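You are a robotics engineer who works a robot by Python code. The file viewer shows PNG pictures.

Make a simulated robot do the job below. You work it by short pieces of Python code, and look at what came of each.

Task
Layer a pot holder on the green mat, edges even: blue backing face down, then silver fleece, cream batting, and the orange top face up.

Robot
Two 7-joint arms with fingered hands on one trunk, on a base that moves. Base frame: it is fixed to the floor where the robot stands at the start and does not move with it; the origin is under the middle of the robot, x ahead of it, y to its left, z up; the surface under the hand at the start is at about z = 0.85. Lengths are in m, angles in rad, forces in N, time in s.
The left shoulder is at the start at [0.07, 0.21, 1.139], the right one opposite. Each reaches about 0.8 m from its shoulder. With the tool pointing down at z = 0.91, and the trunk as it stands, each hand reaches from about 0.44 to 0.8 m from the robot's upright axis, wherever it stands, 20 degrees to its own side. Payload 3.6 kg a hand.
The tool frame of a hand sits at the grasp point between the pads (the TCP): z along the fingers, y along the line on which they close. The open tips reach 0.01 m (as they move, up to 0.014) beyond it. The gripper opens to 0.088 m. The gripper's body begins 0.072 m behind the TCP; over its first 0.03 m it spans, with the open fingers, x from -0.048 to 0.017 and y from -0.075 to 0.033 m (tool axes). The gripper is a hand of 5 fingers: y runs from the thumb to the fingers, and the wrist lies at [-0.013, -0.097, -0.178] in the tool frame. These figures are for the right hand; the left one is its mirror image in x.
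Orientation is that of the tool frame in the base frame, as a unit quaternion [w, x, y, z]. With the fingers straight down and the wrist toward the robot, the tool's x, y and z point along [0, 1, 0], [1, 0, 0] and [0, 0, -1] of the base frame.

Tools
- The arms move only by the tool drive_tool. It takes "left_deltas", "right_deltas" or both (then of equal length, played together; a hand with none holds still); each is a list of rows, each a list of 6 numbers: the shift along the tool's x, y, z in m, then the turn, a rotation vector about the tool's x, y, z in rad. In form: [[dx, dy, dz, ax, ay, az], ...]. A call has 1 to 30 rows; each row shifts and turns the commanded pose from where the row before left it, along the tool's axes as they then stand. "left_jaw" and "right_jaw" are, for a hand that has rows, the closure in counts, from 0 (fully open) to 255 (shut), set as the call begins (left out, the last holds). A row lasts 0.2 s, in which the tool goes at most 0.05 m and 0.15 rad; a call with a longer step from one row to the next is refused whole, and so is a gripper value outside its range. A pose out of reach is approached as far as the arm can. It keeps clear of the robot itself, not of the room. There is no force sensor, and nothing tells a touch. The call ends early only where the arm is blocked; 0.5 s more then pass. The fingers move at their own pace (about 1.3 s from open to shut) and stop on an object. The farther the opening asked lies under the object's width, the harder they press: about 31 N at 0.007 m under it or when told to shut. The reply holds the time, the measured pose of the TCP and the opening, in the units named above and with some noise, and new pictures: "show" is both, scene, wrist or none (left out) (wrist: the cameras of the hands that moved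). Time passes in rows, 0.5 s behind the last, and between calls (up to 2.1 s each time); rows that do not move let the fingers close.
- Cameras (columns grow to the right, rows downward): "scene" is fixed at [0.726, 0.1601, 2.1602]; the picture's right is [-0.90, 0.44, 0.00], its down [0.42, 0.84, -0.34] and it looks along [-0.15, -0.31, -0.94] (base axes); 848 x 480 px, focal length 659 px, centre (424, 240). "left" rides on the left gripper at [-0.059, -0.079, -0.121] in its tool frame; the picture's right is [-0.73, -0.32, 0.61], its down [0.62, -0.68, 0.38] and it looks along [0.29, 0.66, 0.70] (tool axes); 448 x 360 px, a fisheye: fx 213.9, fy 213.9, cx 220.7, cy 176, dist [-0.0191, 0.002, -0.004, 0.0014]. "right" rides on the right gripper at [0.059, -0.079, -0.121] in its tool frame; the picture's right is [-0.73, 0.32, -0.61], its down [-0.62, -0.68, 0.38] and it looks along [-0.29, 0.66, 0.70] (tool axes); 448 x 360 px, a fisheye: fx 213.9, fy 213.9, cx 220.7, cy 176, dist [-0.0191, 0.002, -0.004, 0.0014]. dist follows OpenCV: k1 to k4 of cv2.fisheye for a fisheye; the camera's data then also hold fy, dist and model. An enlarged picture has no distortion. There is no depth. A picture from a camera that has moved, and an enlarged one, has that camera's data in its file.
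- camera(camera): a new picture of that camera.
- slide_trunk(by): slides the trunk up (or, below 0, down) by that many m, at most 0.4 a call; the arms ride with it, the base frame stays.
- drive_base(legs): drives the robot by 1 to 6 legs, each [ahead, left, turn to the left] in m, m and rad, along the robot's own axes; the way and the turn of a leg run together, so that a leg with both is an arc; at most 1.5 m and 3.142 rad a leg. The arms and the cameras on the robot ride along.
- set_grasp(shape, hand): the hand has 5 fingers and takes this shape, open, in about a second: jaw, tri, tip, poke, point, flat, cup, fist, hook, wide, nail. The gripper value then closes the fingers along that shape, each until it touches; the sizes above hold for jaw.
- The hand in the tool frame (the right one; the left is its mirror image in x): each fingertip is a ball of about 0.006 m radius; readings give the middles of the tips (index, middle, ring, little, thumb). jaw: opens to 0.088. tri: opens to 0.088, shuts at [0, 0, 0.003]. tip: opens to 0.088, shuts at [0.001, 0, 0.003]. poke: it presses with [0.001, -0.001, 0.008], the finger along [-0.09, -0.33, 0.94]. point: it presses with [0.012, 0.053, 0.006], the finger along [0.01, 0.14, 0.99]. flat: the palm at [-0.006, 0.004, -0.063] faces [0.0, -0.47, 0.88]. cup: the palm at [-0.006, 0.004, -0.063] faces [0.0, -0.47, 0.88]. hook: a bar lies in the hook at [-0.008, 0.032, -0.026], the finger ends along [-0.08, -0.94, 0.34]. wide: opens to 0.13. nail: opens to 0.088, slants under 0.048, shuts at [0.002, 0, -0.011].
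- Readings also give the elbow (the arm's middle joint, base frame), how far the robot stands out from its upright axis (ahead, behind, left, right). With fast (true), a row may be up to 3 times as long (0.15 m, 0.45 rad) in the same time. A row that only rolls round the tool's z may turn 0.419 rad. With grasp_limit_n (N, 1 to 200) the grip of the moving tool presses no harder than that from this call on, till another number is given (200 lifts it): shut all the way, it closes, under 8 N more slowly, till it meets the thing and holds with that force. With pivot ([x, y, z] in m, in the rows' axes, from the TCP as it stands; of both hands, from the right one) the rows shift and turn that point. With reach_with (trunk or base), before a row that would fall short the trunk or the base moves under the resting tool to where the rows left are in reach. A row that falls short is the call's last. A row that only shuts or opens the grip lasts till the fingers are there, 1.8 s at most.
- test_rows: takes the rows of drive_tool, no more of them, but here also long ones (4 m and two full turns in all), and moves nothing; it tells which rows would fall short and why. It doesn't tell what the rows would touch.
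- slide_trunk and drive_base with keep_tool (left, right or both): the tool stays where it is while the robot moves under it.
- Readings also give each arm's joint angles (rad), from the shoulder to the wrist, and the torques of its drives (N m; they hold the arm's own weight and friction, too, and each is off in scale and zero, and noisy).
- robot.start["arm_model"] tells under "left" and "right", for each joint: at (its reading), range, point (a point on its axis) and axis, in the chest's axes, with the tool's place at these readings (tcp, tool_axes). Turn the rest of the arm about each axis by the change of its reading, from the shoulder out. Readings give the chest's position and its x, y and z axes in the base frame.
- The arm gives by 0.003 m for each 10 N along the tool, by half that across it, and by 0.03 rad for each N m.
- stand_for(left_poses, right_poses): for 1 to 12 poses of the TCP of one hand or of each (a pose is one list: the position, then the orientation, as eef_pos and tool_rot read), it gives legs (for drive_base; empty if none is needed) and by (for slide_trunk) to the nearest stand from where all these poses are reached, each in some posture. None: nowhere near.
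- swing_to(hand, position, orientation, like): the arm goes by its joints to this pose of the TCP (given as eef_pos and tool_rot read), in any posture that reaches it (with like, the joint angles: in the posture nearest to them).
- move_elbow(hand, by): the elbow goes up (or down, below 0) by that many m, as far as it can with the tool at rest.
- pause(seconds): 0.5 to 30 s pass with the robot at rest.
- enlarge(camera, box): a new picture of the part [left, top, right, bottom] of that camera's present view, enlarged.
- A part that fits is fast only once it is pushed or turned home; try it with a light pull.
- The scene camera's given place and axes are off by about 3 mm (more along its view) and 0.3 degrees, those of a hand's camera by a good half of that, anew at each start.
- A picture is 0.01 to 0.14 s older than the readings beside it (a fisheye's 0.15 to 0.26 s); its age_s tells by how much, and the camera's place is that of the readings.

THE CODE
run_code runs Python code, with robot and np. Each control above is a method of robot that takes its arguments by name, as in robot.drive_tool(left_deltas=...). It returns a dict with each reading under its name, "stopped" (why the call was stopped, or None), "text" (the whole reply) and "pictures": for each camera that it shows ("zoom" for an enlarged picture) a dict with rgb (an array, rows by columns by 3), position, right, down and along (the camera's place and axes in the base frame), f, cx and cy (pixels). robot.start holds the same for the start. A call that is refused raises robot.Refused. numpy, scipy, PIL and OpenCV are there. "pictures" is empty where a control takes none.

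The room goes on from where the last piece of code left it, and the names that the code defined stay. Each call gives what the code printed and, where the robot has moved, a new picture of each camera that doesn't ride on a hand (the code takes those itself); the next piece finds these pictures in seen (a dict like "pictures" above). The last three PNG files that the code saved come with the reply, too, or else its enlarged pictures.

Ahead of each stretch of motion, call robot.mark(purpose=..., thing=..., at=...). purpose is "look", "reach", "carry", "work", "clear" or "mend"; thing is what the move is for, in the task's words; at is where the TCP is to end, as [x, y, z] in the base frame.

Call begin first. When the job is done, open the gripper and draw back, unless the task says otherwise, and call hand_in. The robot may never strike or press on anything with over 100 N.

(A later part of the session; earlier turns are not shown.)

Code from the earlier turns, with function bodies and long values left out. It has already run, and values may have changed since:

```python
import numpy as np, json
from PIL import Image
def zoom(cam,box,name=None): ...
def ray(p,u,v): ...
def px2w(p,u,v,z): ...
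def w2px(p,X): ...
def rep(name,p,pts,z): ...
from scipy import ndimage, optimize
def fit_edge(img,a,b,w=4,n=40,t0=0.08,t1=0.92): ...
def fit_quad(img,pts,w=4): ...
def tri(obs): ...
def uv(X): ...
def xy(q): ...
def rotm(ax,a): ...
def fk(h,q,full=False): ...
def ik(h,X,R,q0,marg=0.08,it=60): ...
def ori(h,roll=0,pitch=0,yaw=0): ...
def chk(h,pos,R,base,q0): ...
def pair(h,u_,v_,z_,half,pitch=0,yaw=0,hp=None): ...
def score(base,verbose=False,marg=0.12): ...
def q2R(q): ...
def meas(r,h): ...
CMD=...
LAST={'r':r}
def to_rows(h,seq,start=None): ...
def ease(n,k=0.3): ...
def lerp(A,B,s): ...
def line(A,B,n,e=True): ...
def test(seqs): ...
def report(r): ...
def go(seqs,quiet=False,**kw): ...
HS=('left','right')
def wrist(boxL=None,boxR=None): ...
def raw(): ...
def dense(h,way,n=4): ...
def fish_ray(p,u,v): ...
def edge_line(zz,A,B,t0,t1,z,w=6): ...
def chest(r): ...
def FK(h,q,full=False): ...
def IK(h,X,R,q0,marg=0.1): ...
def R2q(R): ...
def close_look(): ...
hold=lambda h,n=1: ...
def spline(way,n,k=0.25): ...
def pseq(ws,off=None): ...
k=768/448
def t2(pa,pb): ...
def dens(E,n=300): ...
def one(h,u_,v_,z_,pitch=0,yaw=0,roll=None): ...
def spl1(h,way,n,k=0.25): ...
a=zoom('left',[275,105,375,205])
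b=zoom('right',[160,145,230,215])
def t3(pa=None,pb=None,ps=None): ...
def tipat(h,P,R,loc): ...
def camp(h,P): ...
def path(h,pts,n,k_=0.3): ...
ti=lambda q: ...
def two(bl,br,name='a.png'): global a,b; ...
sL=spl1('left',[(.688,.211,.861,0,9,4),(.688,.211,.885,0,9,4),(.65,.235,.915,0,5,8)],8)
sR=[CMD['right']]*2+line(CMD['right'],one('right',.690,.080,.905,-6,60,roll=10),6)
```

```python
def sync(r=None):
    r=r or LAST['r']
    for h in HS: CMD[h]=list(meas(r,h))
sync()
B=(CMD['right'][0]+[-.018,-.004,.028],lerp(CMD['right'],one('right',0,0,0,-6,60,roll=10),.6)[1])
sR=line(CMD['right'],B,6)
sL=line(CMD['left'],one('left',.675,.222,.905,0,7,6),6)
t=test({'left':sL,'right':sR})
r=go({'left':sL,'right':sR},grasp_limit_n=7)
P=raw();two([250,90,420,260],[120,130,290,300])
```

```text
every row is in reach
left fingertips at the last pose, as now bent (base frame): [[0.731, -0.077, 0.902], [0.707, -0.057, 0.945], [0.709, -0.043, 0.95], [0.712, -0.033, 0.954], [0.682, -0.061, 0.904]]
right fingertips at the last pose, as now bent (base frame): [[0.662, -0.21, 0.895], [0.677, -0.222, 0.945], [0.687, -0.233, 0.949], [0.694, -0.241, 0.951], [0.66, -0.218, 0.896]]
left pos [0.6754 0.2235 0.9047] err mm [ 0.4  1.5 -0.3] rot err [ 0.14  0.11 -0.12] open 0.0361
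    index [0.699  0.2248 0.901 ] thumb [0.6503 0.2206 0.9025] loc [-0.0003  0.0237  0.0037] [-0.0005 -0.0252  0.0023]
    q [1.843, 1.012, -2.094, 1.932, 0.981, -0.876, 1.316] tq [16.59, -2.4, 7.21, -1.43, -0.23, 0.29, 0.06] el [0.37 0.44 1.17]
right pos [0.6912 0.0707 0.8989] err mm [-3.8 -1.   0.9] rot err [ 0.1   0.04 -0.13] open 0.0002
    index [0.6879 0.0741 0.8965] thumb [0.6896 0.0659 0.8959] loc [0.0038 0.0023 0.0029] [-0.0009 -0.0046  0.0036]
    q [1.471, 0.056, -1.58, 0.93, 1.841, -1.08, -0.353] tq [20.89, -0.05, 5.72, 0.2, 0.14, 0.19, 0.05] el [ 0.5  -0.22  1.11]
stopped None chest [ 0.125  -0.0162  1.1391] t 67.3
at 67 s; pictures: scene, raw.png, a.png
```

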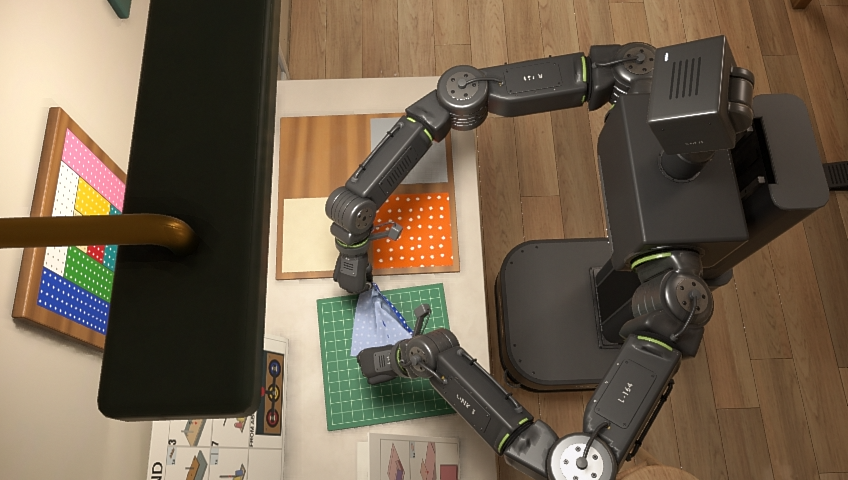

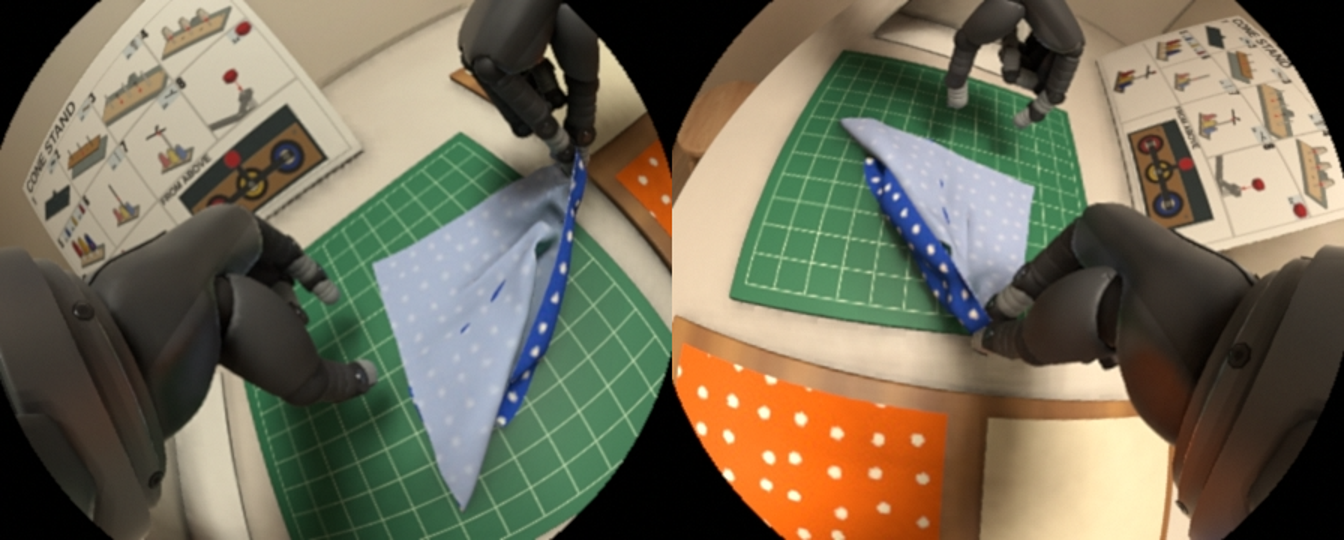

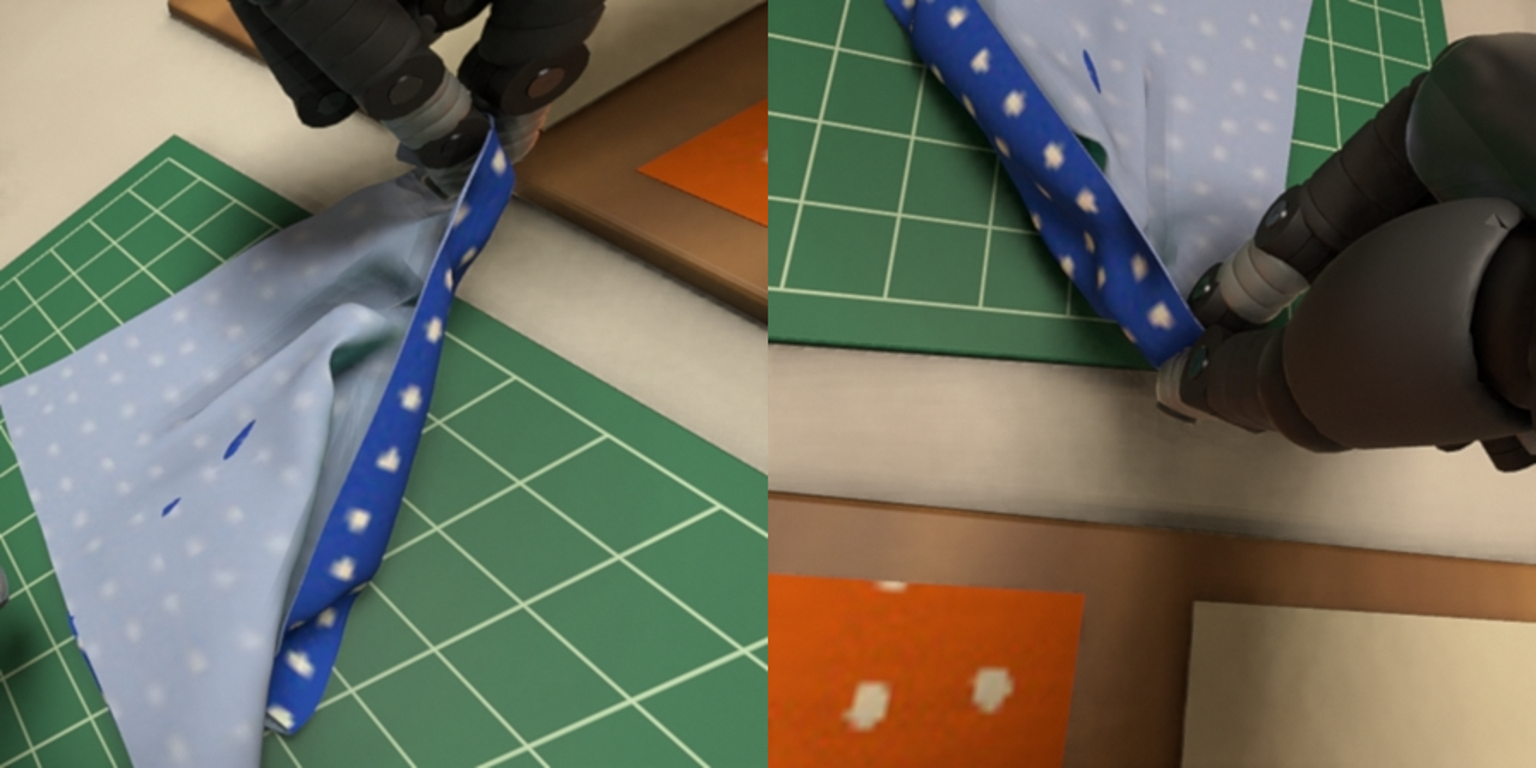

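```python
sync()
robot.mark(purpose='mend',thing='blue backing',at=xy([.63,.095,.985]).tolist())
B=one('right',.63,.095,.985,0,50,roll=10)
sR=line(CMD['right'],B,10)
sL=line(CMD['left'],one('left',.59,.245,.915,0,0,10),10)
t=test({'left':sL,'right':sR})
r=go({'left':sL,'right':sR},grasp_limit_n=5)
P=raw();two([220,60,430,270],[110,110,270,270]);s=zoom('scene',[350,260,480,390],'c.png')
```

```text
every row is in reach
left fingertips at the last pose, as now bent (base frame): [[0.659, -0.026, 0.912], [0.64, -0.001, 0.954], [0.644, 0.014, 0.958], [0.648, 0.023, 0.962], [0.615, -0.005, 0.913]]
right fingertips at the last pose, as now bent (base frame): [[0.615, -0.162, 0.982], [0.622, -0.181, 1.032], [0.628, -0.195, 1.035], [0.633, -0.204, 1.037], [0.612, -0.17, 0.981]]
left pos [0.5893 0.2429 0.9152] err mm [-0.7 -2.1  0.2] rot err [-0.   -0.36  0.07] open 0.0361
    index [0.613  0.2411 0.9118] thumb [0.5641 0.2428 0.9129] loc [-0.0003  0.0237  0.0037] [-0.0005 -0.0252  0.0023]
    q [1.906, 1.344, -2.128, 2.222, 0.981, -0.834, 1.141] tq [10.7, -4.25, 6.74, -0.73, -0.14, 0.37, 0.09] el [0.29 0.48 1.16]
right pos [0.6324 0.0961 0.9825] err mm [ 2.4  1.1 -2.5] rot err [-0.22  0.09  0.13] open 0.0002
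    index [0.6325 0.1006 0.9797] thumb [0.6321 0.0917 0.9784] loc [0.0019 0.0038 0.0032] [-0.0029 -0.0038  0.0037]
    q [1.665, 0.258, -1.641, 1.529, 1.614, -0.866, 0.363] tq [18.9, -0.16, 7.43, -0.57, 0.01, 0.22, 0.01] el [ 0.49 -0.28  1.17]
stopped None chest [ 0.1239 -0.0171  1.141 ] t 69.9
at 70 s; pictures: scene, raw.png, a.png, c.png
```

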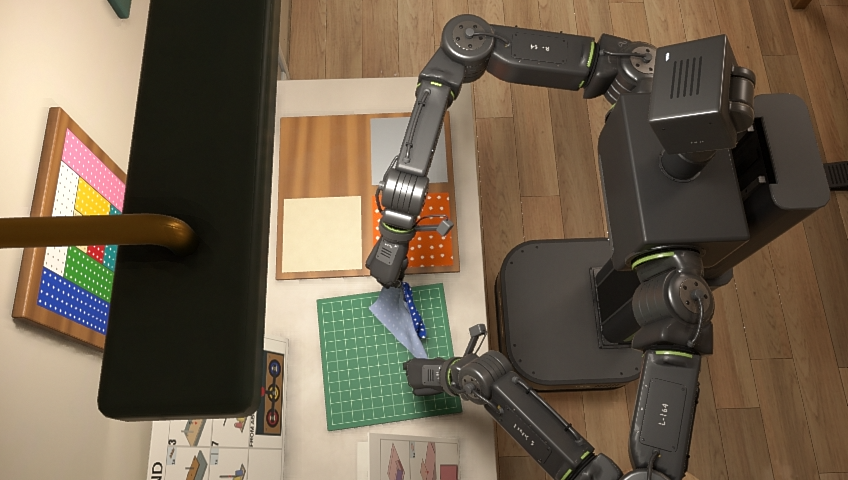

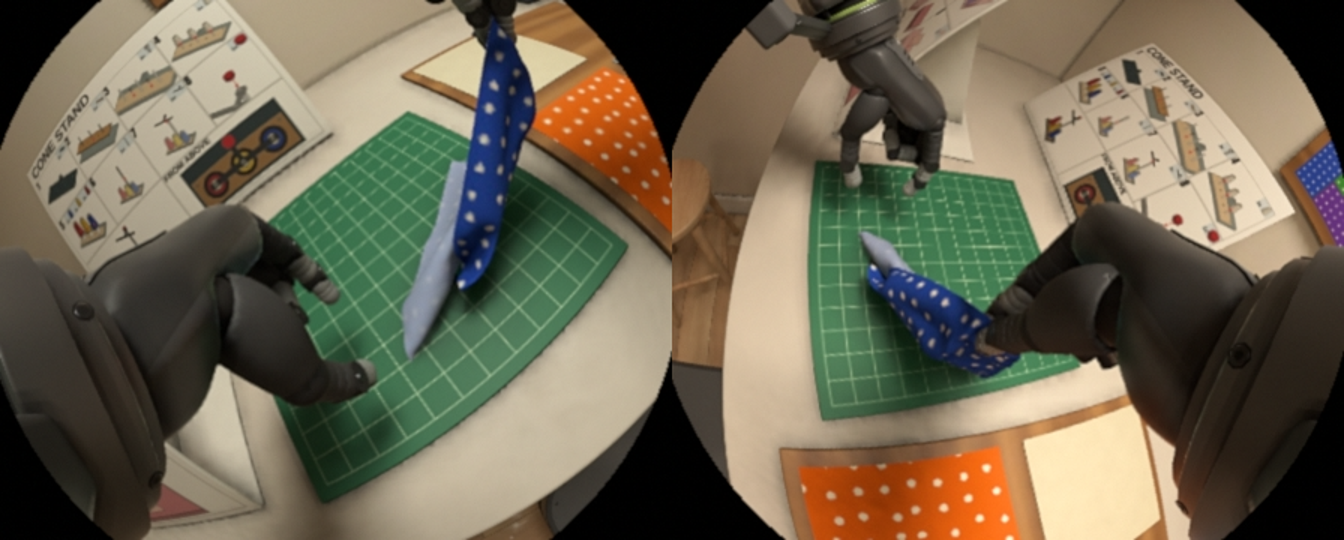

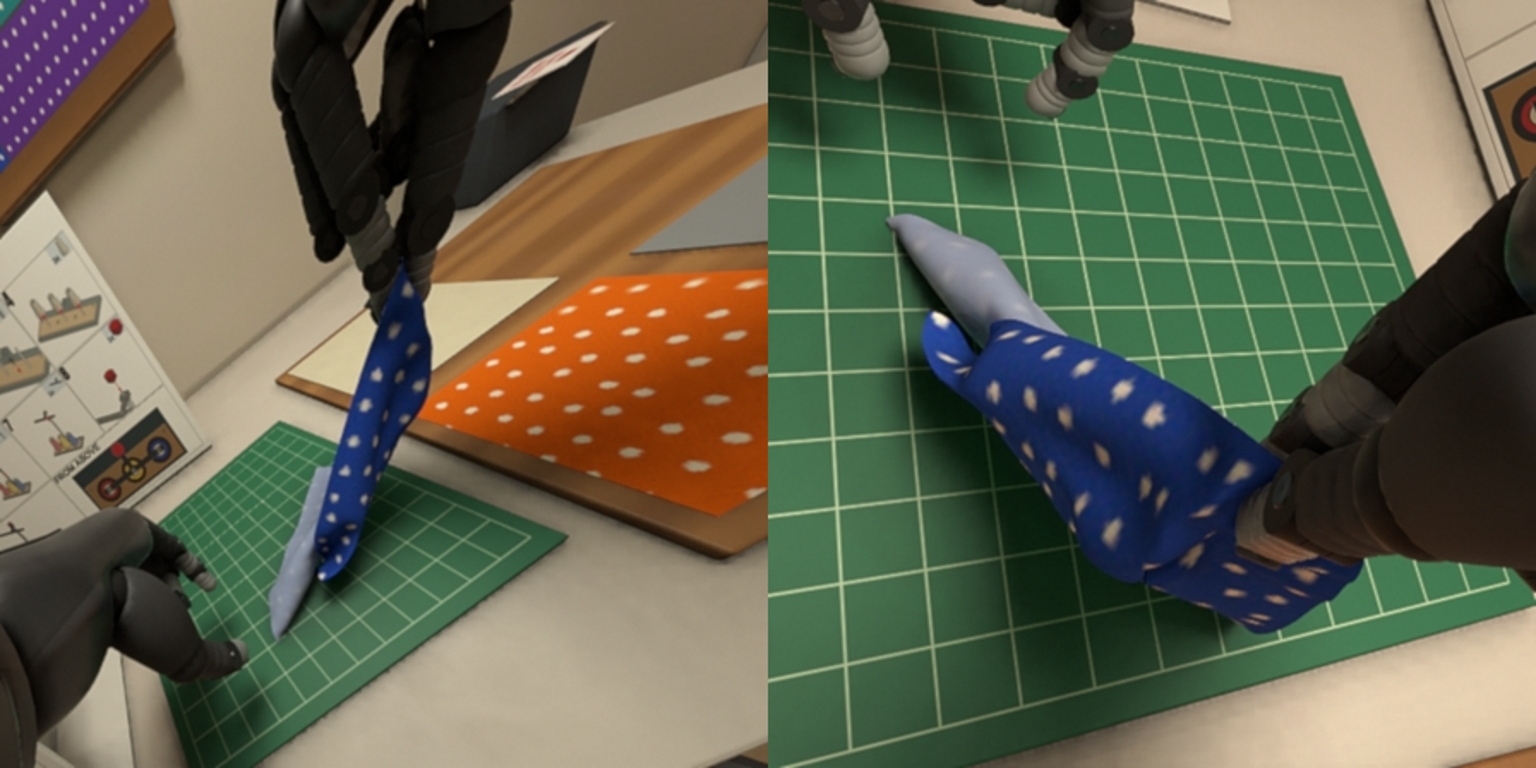

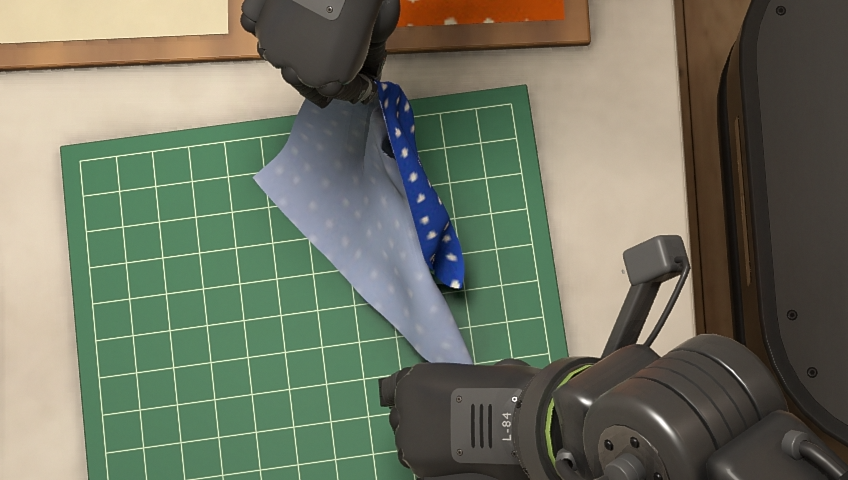

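```python
two([280,130,360,210],[120,160,185,225]);s=zoom('scene',[395,295,445,350],'c.png')
print(uv(a['position']),uv(b['position']))
```

```text
[0.5105 0.2074 1.0452] [0.556  0.0515 1.1108]
at 70 s; pictures: a.png, c.png
```

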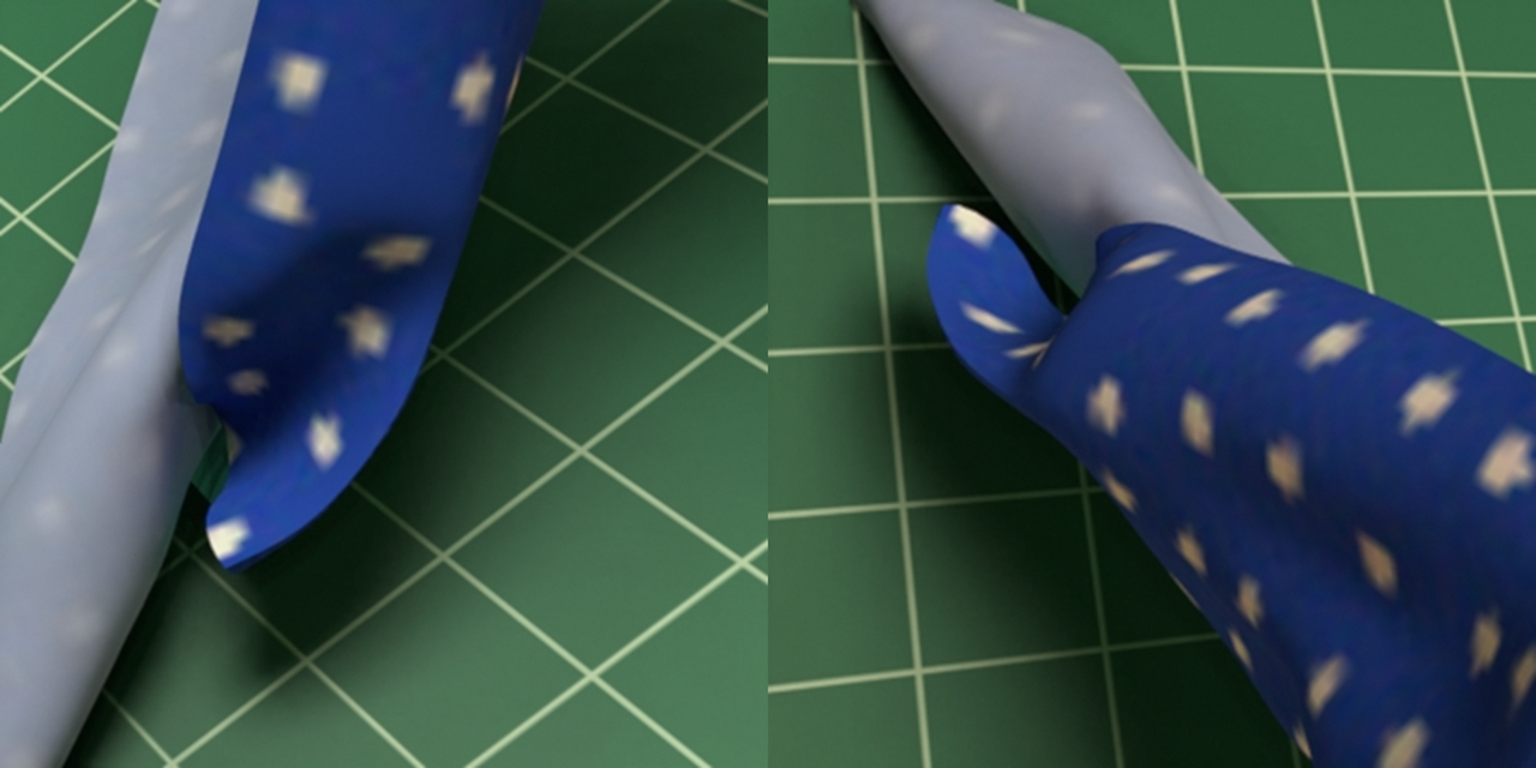

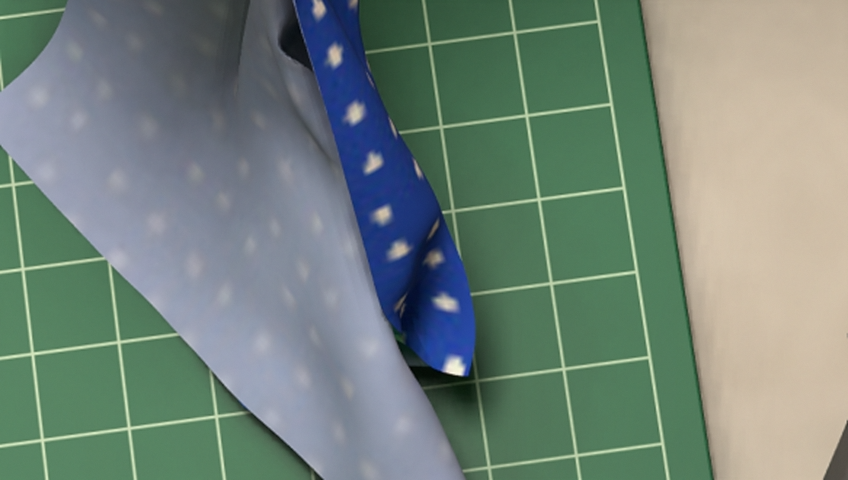

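```python
for nm,pa,pb,ps in [('tip',(230,570),(947,206),(468,376)),('tipdot',(228,537),(973,227),(454,365)),('m1',(325,438),(990,319),(446,302)),('m2',(365,333),(1028,350),(433,258)),('e150',(280,197),(1143,262),(399,249)),('e173',(300,80),(1204,272),(381,214)),('m3',(398,250),None,(434,230)),('e115',(228,330),None,(401,305)),('f',(474,88),(1105,405),(417,168)),('e203',None,(1253,306),(373,162)),('e232',None,(1334,345),(356,112)),('edge',(180,320),(1098,240),(388,318)),('pale dot',(48,512),(990,108),(402,425)),('pale2',(117,355),(1090,110),(348,387))]:
    print(nm,*t3(pa,pb,ps),t3(pa,None,ps)[0] if pa else '')
```

```text
tip [0.5866 0.1801 0.881 ] [1.  0.8 0.4] [0.5866 0.1806 0.8829]
tipdot [0.5896 0.1777 0.8812] [1.4 1.1 0.6] [0.5896 0.1783 0.8836]
m1 [0.5908 0.1641 0.8858] [1.4 1.2 0.4] [0.5909 0.1648 0.8879]
m2 [0.5933 0.1561 0.8951] [1.6 1.4 0.5] [0.5935 0.1568 0.8971]
e150 [0.601  0.1577 0.9129] [1.6 1.3 0.5] [0.601  0.1584 0.9148]
e173 [0.6044 0.1518 0.9223] [1.3 1.2 0.5] [0.6047 0.1523 0.9236]
m3 [0.5931 0.1527 0.9077] [0.6 0.6] [0.5931 0.1527 0.9077]
e115 [0.601  0.1673 0.9001] [0.4 0.4] [0.601  0.1673 0.9001]
f [0.5962 0.1403 0.9167] [1.5 1.3 0.3] [0.5964 0.1411 0.9184]
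e203 [0.6053 0.1423 0.9328] [0.4 0.4] 
e232 [0.6088 0.1335 0.9434] [0.1 0.1] 
edge [0.6028 0.1692 0.8982] [3.4 4.4 1.2] [0.604  0.1706 0.9022]
pale dot [0.5976 0.1915 0.8872] [4.2 8.1 4.3] [0.6017 0.1921 0.8883]
pale2 [0.606  0.1818 0.8986] [4.2 8.  7.9] [0.6135 0.1789 0.8881]
at 70 s; pictures: none, as the robot has not moved
```

```python
a=zoom('left',[265,70,375,180]);a2=zoom('left',[260,140,360,240]);s=zoom('scene',[385,280,440,345])
def enh(z,sc):
    g=z['rgb'].astype(float);g=g/ndimage.gaussian_filter(g,(25,25,0)).clip(8)*110;g=(g-110)*2.2+125
    return Image.fromarray(g.clip(0,255).astype(np.uint8)).resize((int(g.shape[1]*sc),int(g.shape[0]*sc)),Image.BICUBIC)
Image.fromarray(np.hstack([np.array(enh(a,k)),np.array(enh(a2,k))])).save('a.png');enh(s,1.5).save('c.png')
Image.fromarray(s['rgb']).resize((1272,720),Image.BICUBIC).save('b.png')
```

```text
at 70 s; pictures: a.png, c.png, b.png
```

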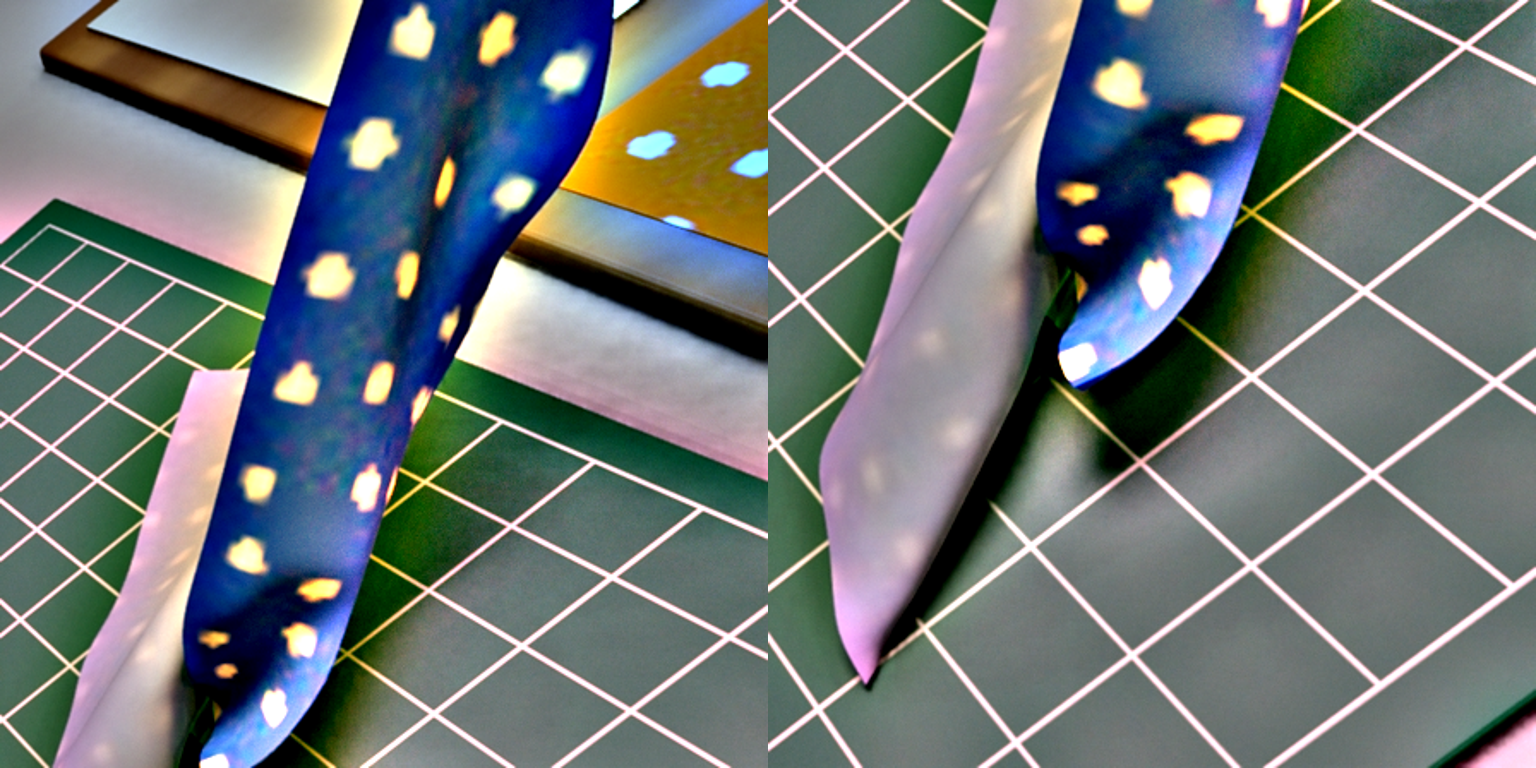

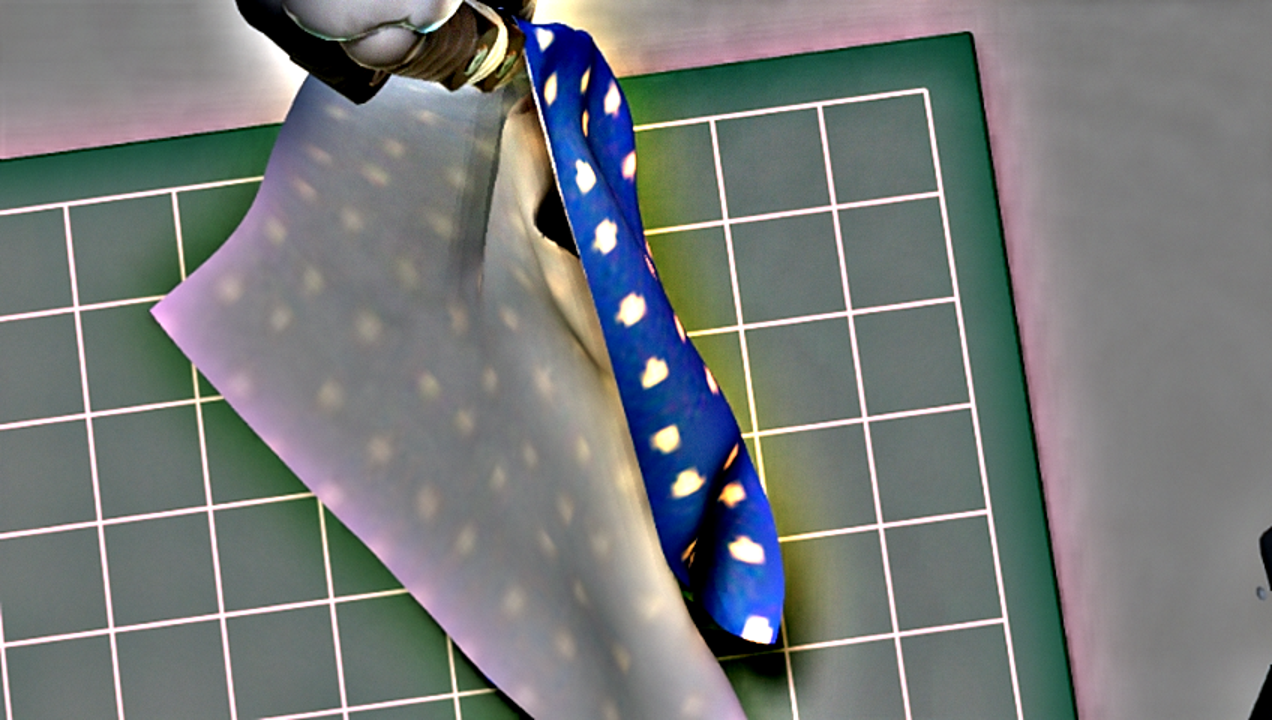

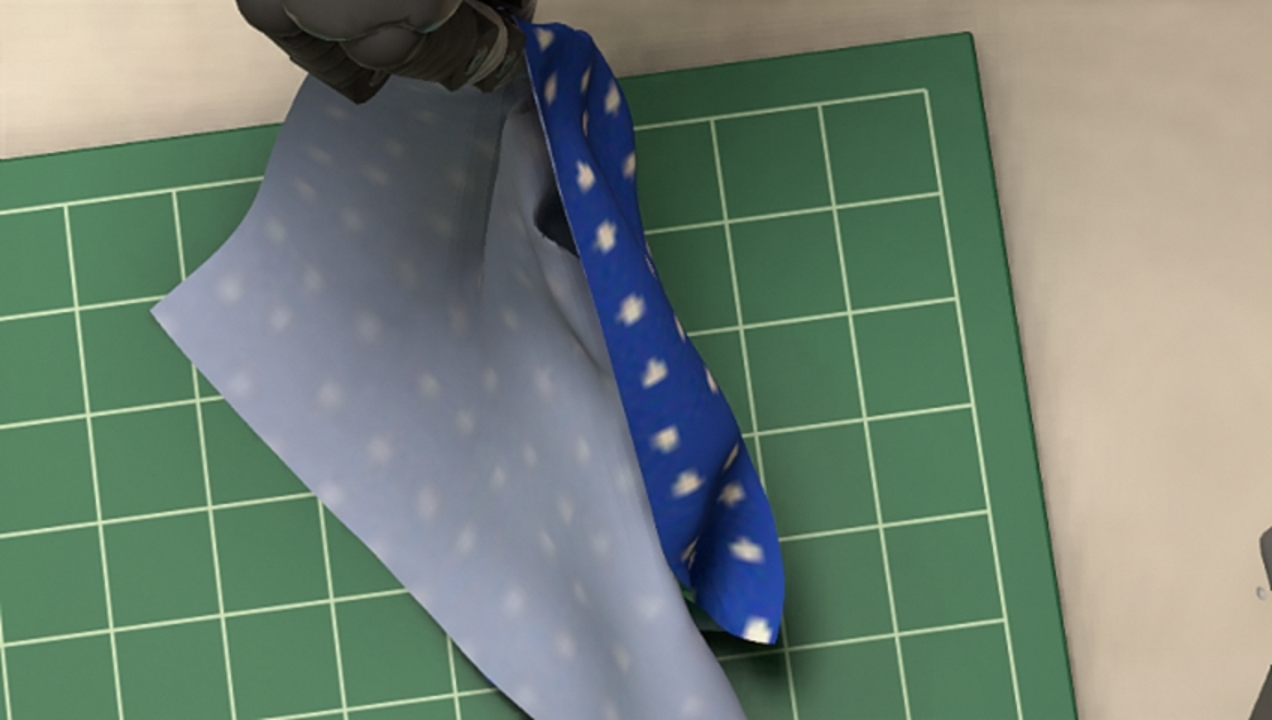

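```python
RL=one('left',0,0,0,-5,-23,roll=25)[1];locL=[0,0.0175,0.003]
tl=lambda q:tipat('left',q,RL,locL)
W0=tl((.630,.174,.940));W1=tl((.619,.152,.917))
sL=line(CMD['left'],W0,7)+line(W0,W1,4)
print(W0[0],W1[0],camp('left',W1))
t=test({'left':sL+[tl((.6065,.158,.906))]})
robot.mark(purpose='mend',thing='blue backing',at=xy([.601,.161,.91]).tolist())
r=go({'left':sL},left_jaw=190)
two([170,150,320,300],[120,140,230,250]);s=zoom('scene',[370,270,470,370],'c.png')
```

```text
[0.615  0.1824 0.9442] [0.604  0.1604 0.9212] [0.5424 0.187  1.0622]
every row is in reach
left fingertips at the last pose, as now bent (base frame): [[0.621, -0.106, 0.905], [0.624, -0.071, 0.944], [0.634, -0.059, 0.945], [0.641, -0.052, 0.946], [0.589, -0.069, 0.91]]
left pos [0.6042 0.1587 0.9213] err mm [ 0.3 -1.8  0.1] rot err [ 0.   -0.28  0.22] open 0.0207
    index [0.6195 0.15   0.9164] thumb [0.587  0.1656 0.9194] loc [0.0001 0.0178 0.0037] [ 0.0006 -0.0183  0.0035]
    q [1.866, 1.11, -2.098, 1.965, 1.78, -0.606, 0.433] tq [13.73, -1.8, 6.96, -1.17, 0.1, 0.64, 0.12] el [0.35 0.45 1.17]
right pos [0.6323 0.0962 0.983 ] err mm [ 2.3  1.2 -2. ] rot err [-0.22  0.09  0.13] open 0.0002
    index [0.6324 0.1007 0.9802] thumb [0.632  0.0918 0.9789] loc [0.0019 0.0038 0.0032] [-0.0029 -0.0038  0.0037]
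    q [1.67, 0.257, -1.635, 1.529, 1.62, -0.873, 0.363] tq [18.74, -0.07, 7.18, -0.42, -0.06, 0.3, 0.07] el [ 0.49 -0.28  1.16]
stopped None chest [ 0.1242 -0.0182  1.1382] t 72.5
at 73 s; pictures: scene, a.png, c.png
```

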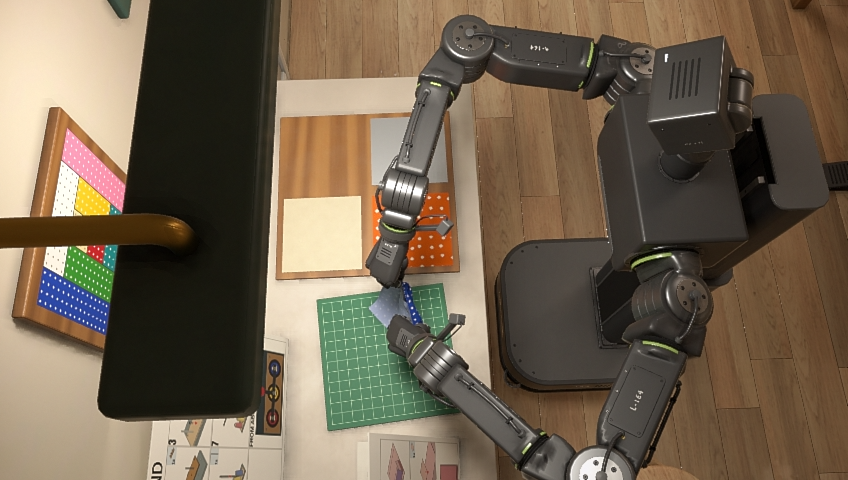

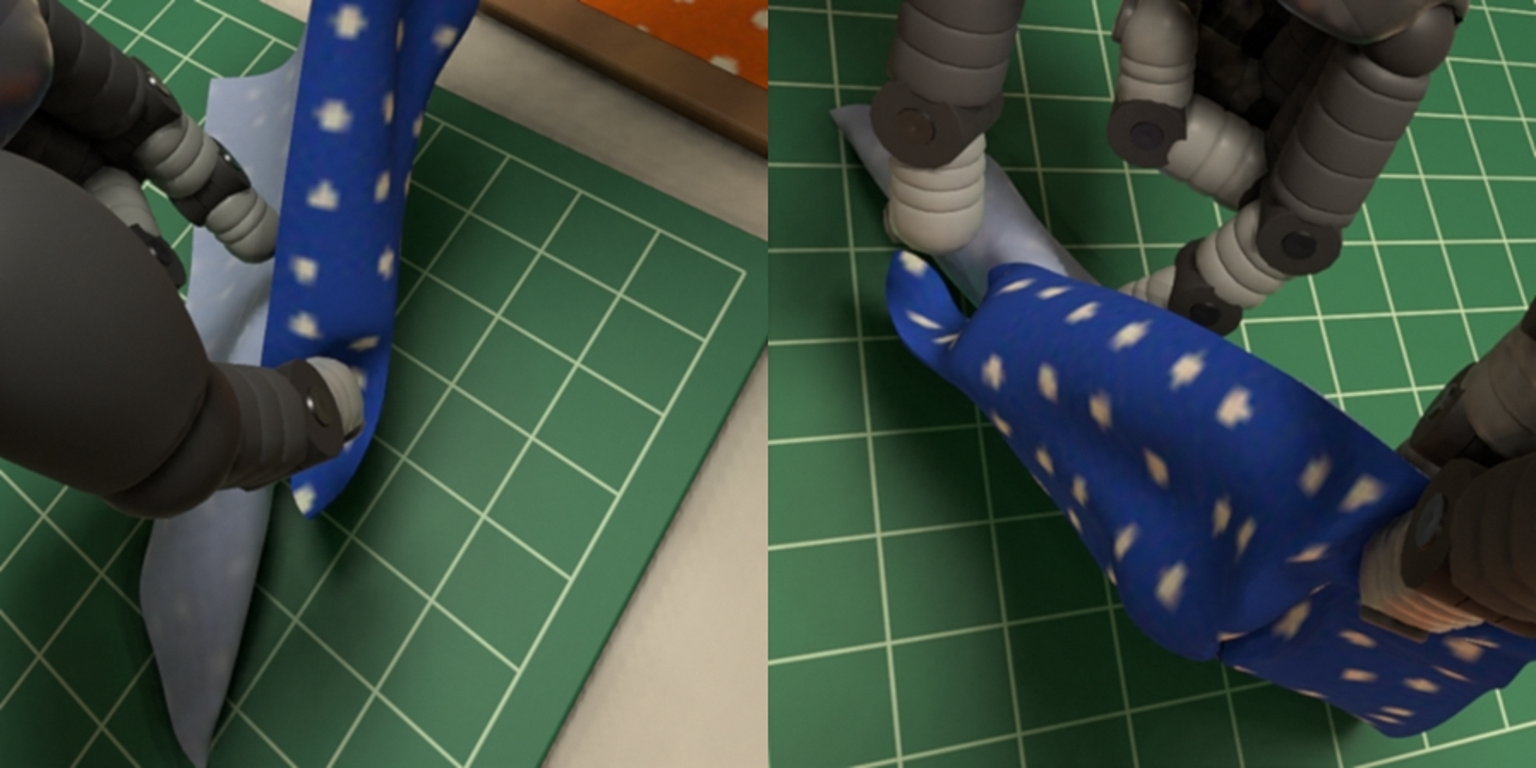

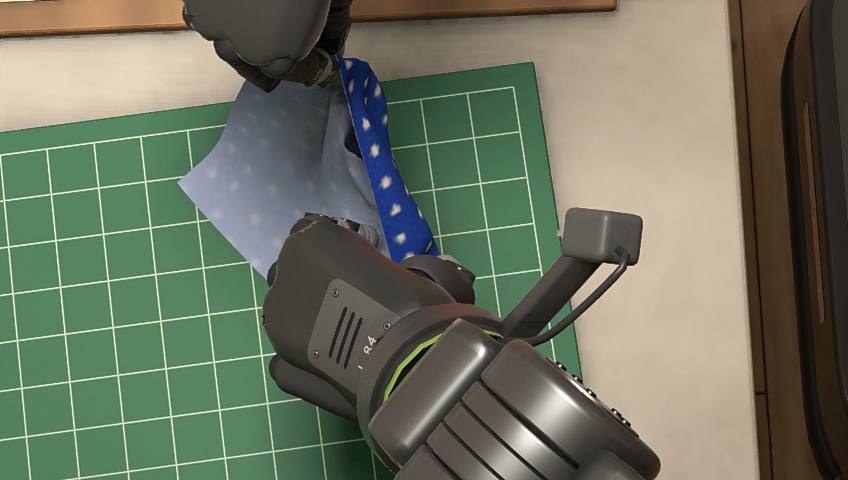

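```python
W2=tl((.606,.1585,.906))
r=go({'left':line(CMD['left'],W2,3)},quiet=True)
X0,R0=CMD['left'];sL=[(X0+R0[:,1]*d,R0) for d in (.004,.007,.008,.008,.008)]
r=go({'left':sL},left_jaw=255,grasp_limit_n=6)
two([170,150,320,300],[120,140,230,250])
```

```text
left pos [0.5974 0.1612 0.911 ] err mm [-0.8 -2.3  1.5] rot err [-0.02 -0.29  0.11] open 0.0001
    index [0.5986 0.158  0.908 ] thumb [0.5912 0.1629 0.9077] loc [-0.001   0.0027  0.0036] [ 0.0006 -0.006   0.0039]
    q [1.841, 1.127, -2.107, 1.979, 1.751, -0.585, 0.435] tq [14.01, -1.9, 6.76, -1.17, 0.14, 0.52, 0.09] el [0.35 0.46 1.16]
right pos [0.6322 0.0962 0.9829] err mm [ 2.2  1.2 -2.1] rot err [-0.22  0.09  0.13] open 0.0002
    index [0.6323 0.1007 0.9801] thumb [0.6307 0.0924 0.979 ] loc [0.0019 0.0038 0.0032] [-0.0016 -0.004   0.0037]
    q [1.67, 0.257, -1.635, 1.529, 1.62, -0.873, 0.363] tq [18.68, 0.58, 7.2, -0.5, -0.11, 0.29, 0.03] el [ 0.49 -0.28  1.16]
stopped None chest [ 0.1242 -0.0181  1.1382] t 75.2
at 75 s; pictures: scene, a.png
```

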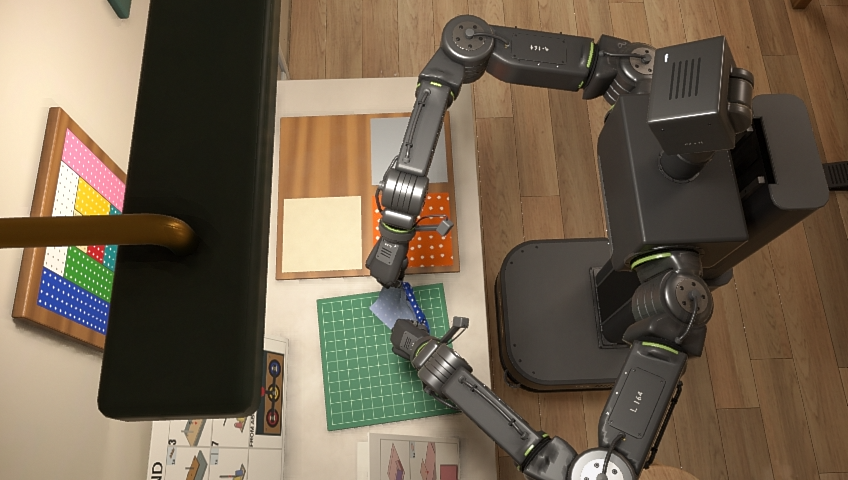

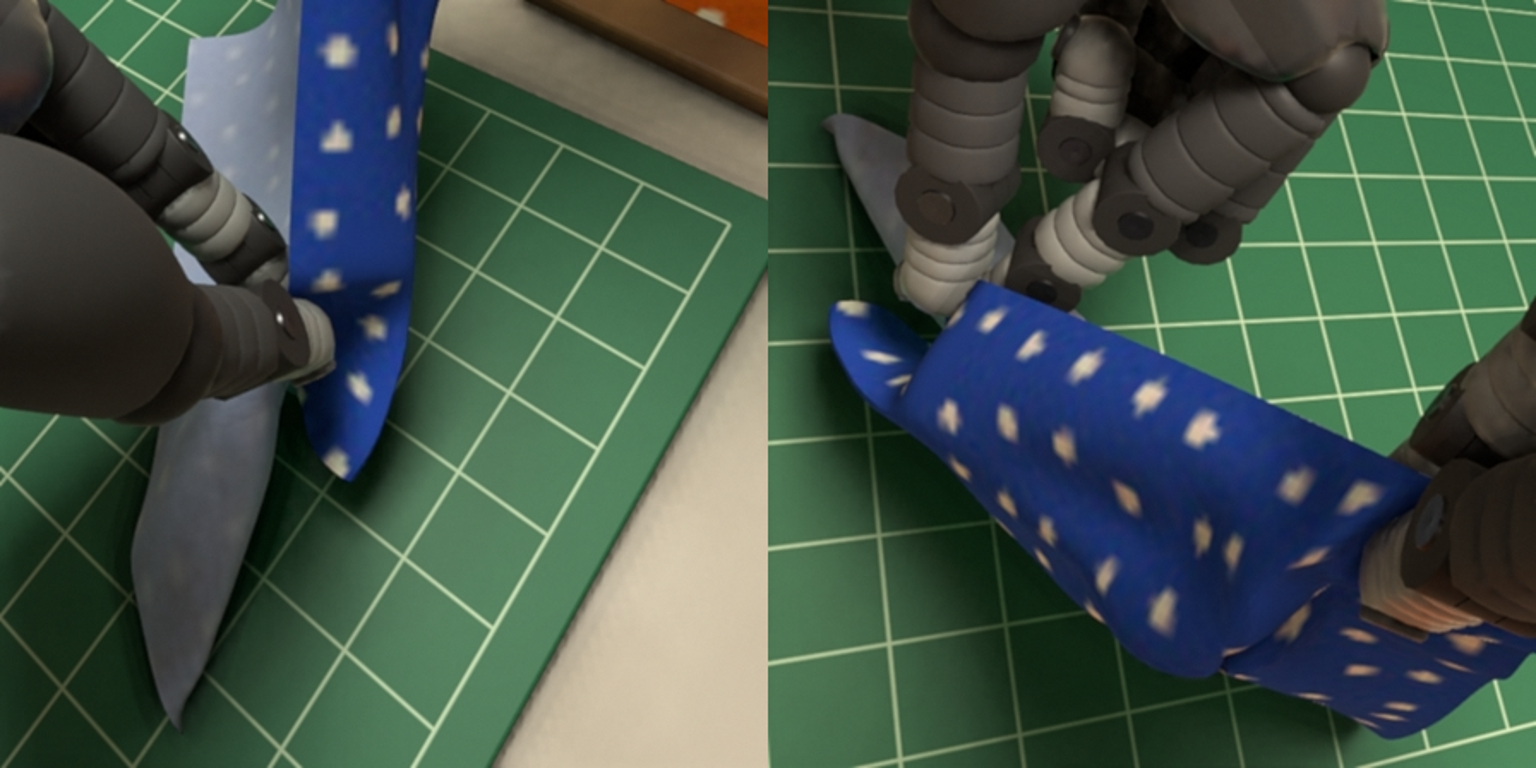

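```python
sync()
robot.mark(purpose='carry',thing='blue backing',at=xy([.66,.115,1.06]).tolist())
n=14;sR=[];sL=[]
BR=one('right',.66,.115,1.06,5,40,roll=10);BL=one('left',0,0,0,5,0,roll=8)
d0=CMD['left'][0]-CMD['right'][0];L0=np.linalg.norm(d0);d1=np.array([-.008,.108,0])
for s_ in ease(n):
    X,R=lerp(CMD['right'],BR,s_);sR.append((X,R))
    d=d0*(1-s_)+d1*s_;d*=(L0*(1-s_)+np.linalg.norm(d1)*s_)/np.linalg.norm(d)
    sL.append((X+d,lerp(CMD['left'],BL,s_)[1]))
print(L0,min(np.linalg.norm(camp('left',l)-camp('right',r_)) for l,r_ in zip(sL,sR)))
t=test({'left':sL,'right':sR})
r=go({'left':sL,'right':sR})
P=raw();two([200,90,440,330],[40,90,280,330]);s=zoom('scene',[330,260,480,400],'c.png')
```

```text
0.10297742471046745 0.10771453794201487
every row is in reach
left fingertips at the last pose, as now bent (base frame): [[0.689, -0.061, 1.056], [0.687, -0.044, 1.101], [0.69, -0.029, 1.105], [0.693, -0.02, 1.109], [0.682, -0.056, 1.054]]
right fingertips at the last pose, as now bent (base frame): [[0.65, -0.158, 1.059], [0.648, -0.178, 1.108], [0.652, -0.192, 1.111], [0.654, -0.202, 1.113], [0.645, -0.164, 1.057]]
left pos [0.6537 0.2225 1.0591] err mm [ 1.7 -0.5 -0.9] rot err [-0.12  0.09 -0.1 ] open 0.0001
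    index [0.6573 0.222  1.0562] thumb [0.6479 0.2226 1.0553] loc [0.0001 0.0033 0.0032] [ 0.0004 -0.0061  0.0033]
    q [2.218, 1.136, -2.053, 2.03, 1.351, -0.983, 0.991] tq [12.41, -6.66, 7.17, -2.66, -0.33, 0.53, 0.11] el [0.33 0.46 1.22]
right pos [0.6582 0.1136 1.0616] err mm [-1.8 -1.4  1.6] rot err [ 0.2  -0.32  0.03] open 0.0002
    index [0.6593 0.1182 1.0591] thumb [0.6559 0.1091 1.0568] loc [0.0019 0.0038 0.0032] [-0.0021 -0.0052  0.004 ]
    q [1.801, 0.211, -1.602, 1.464, 1.566, -0.883, 0.571] tq [18.6, 0.42, 7.17, -0.94, -0.09, 0.24, 0.0] el [ 0.49 -0.26  1.21]
stopped None chest [ 0.1251 -0.0169  1.1391] t 78.7
at 80 s; pictures: scene, raw.png, a.png, c.png
```

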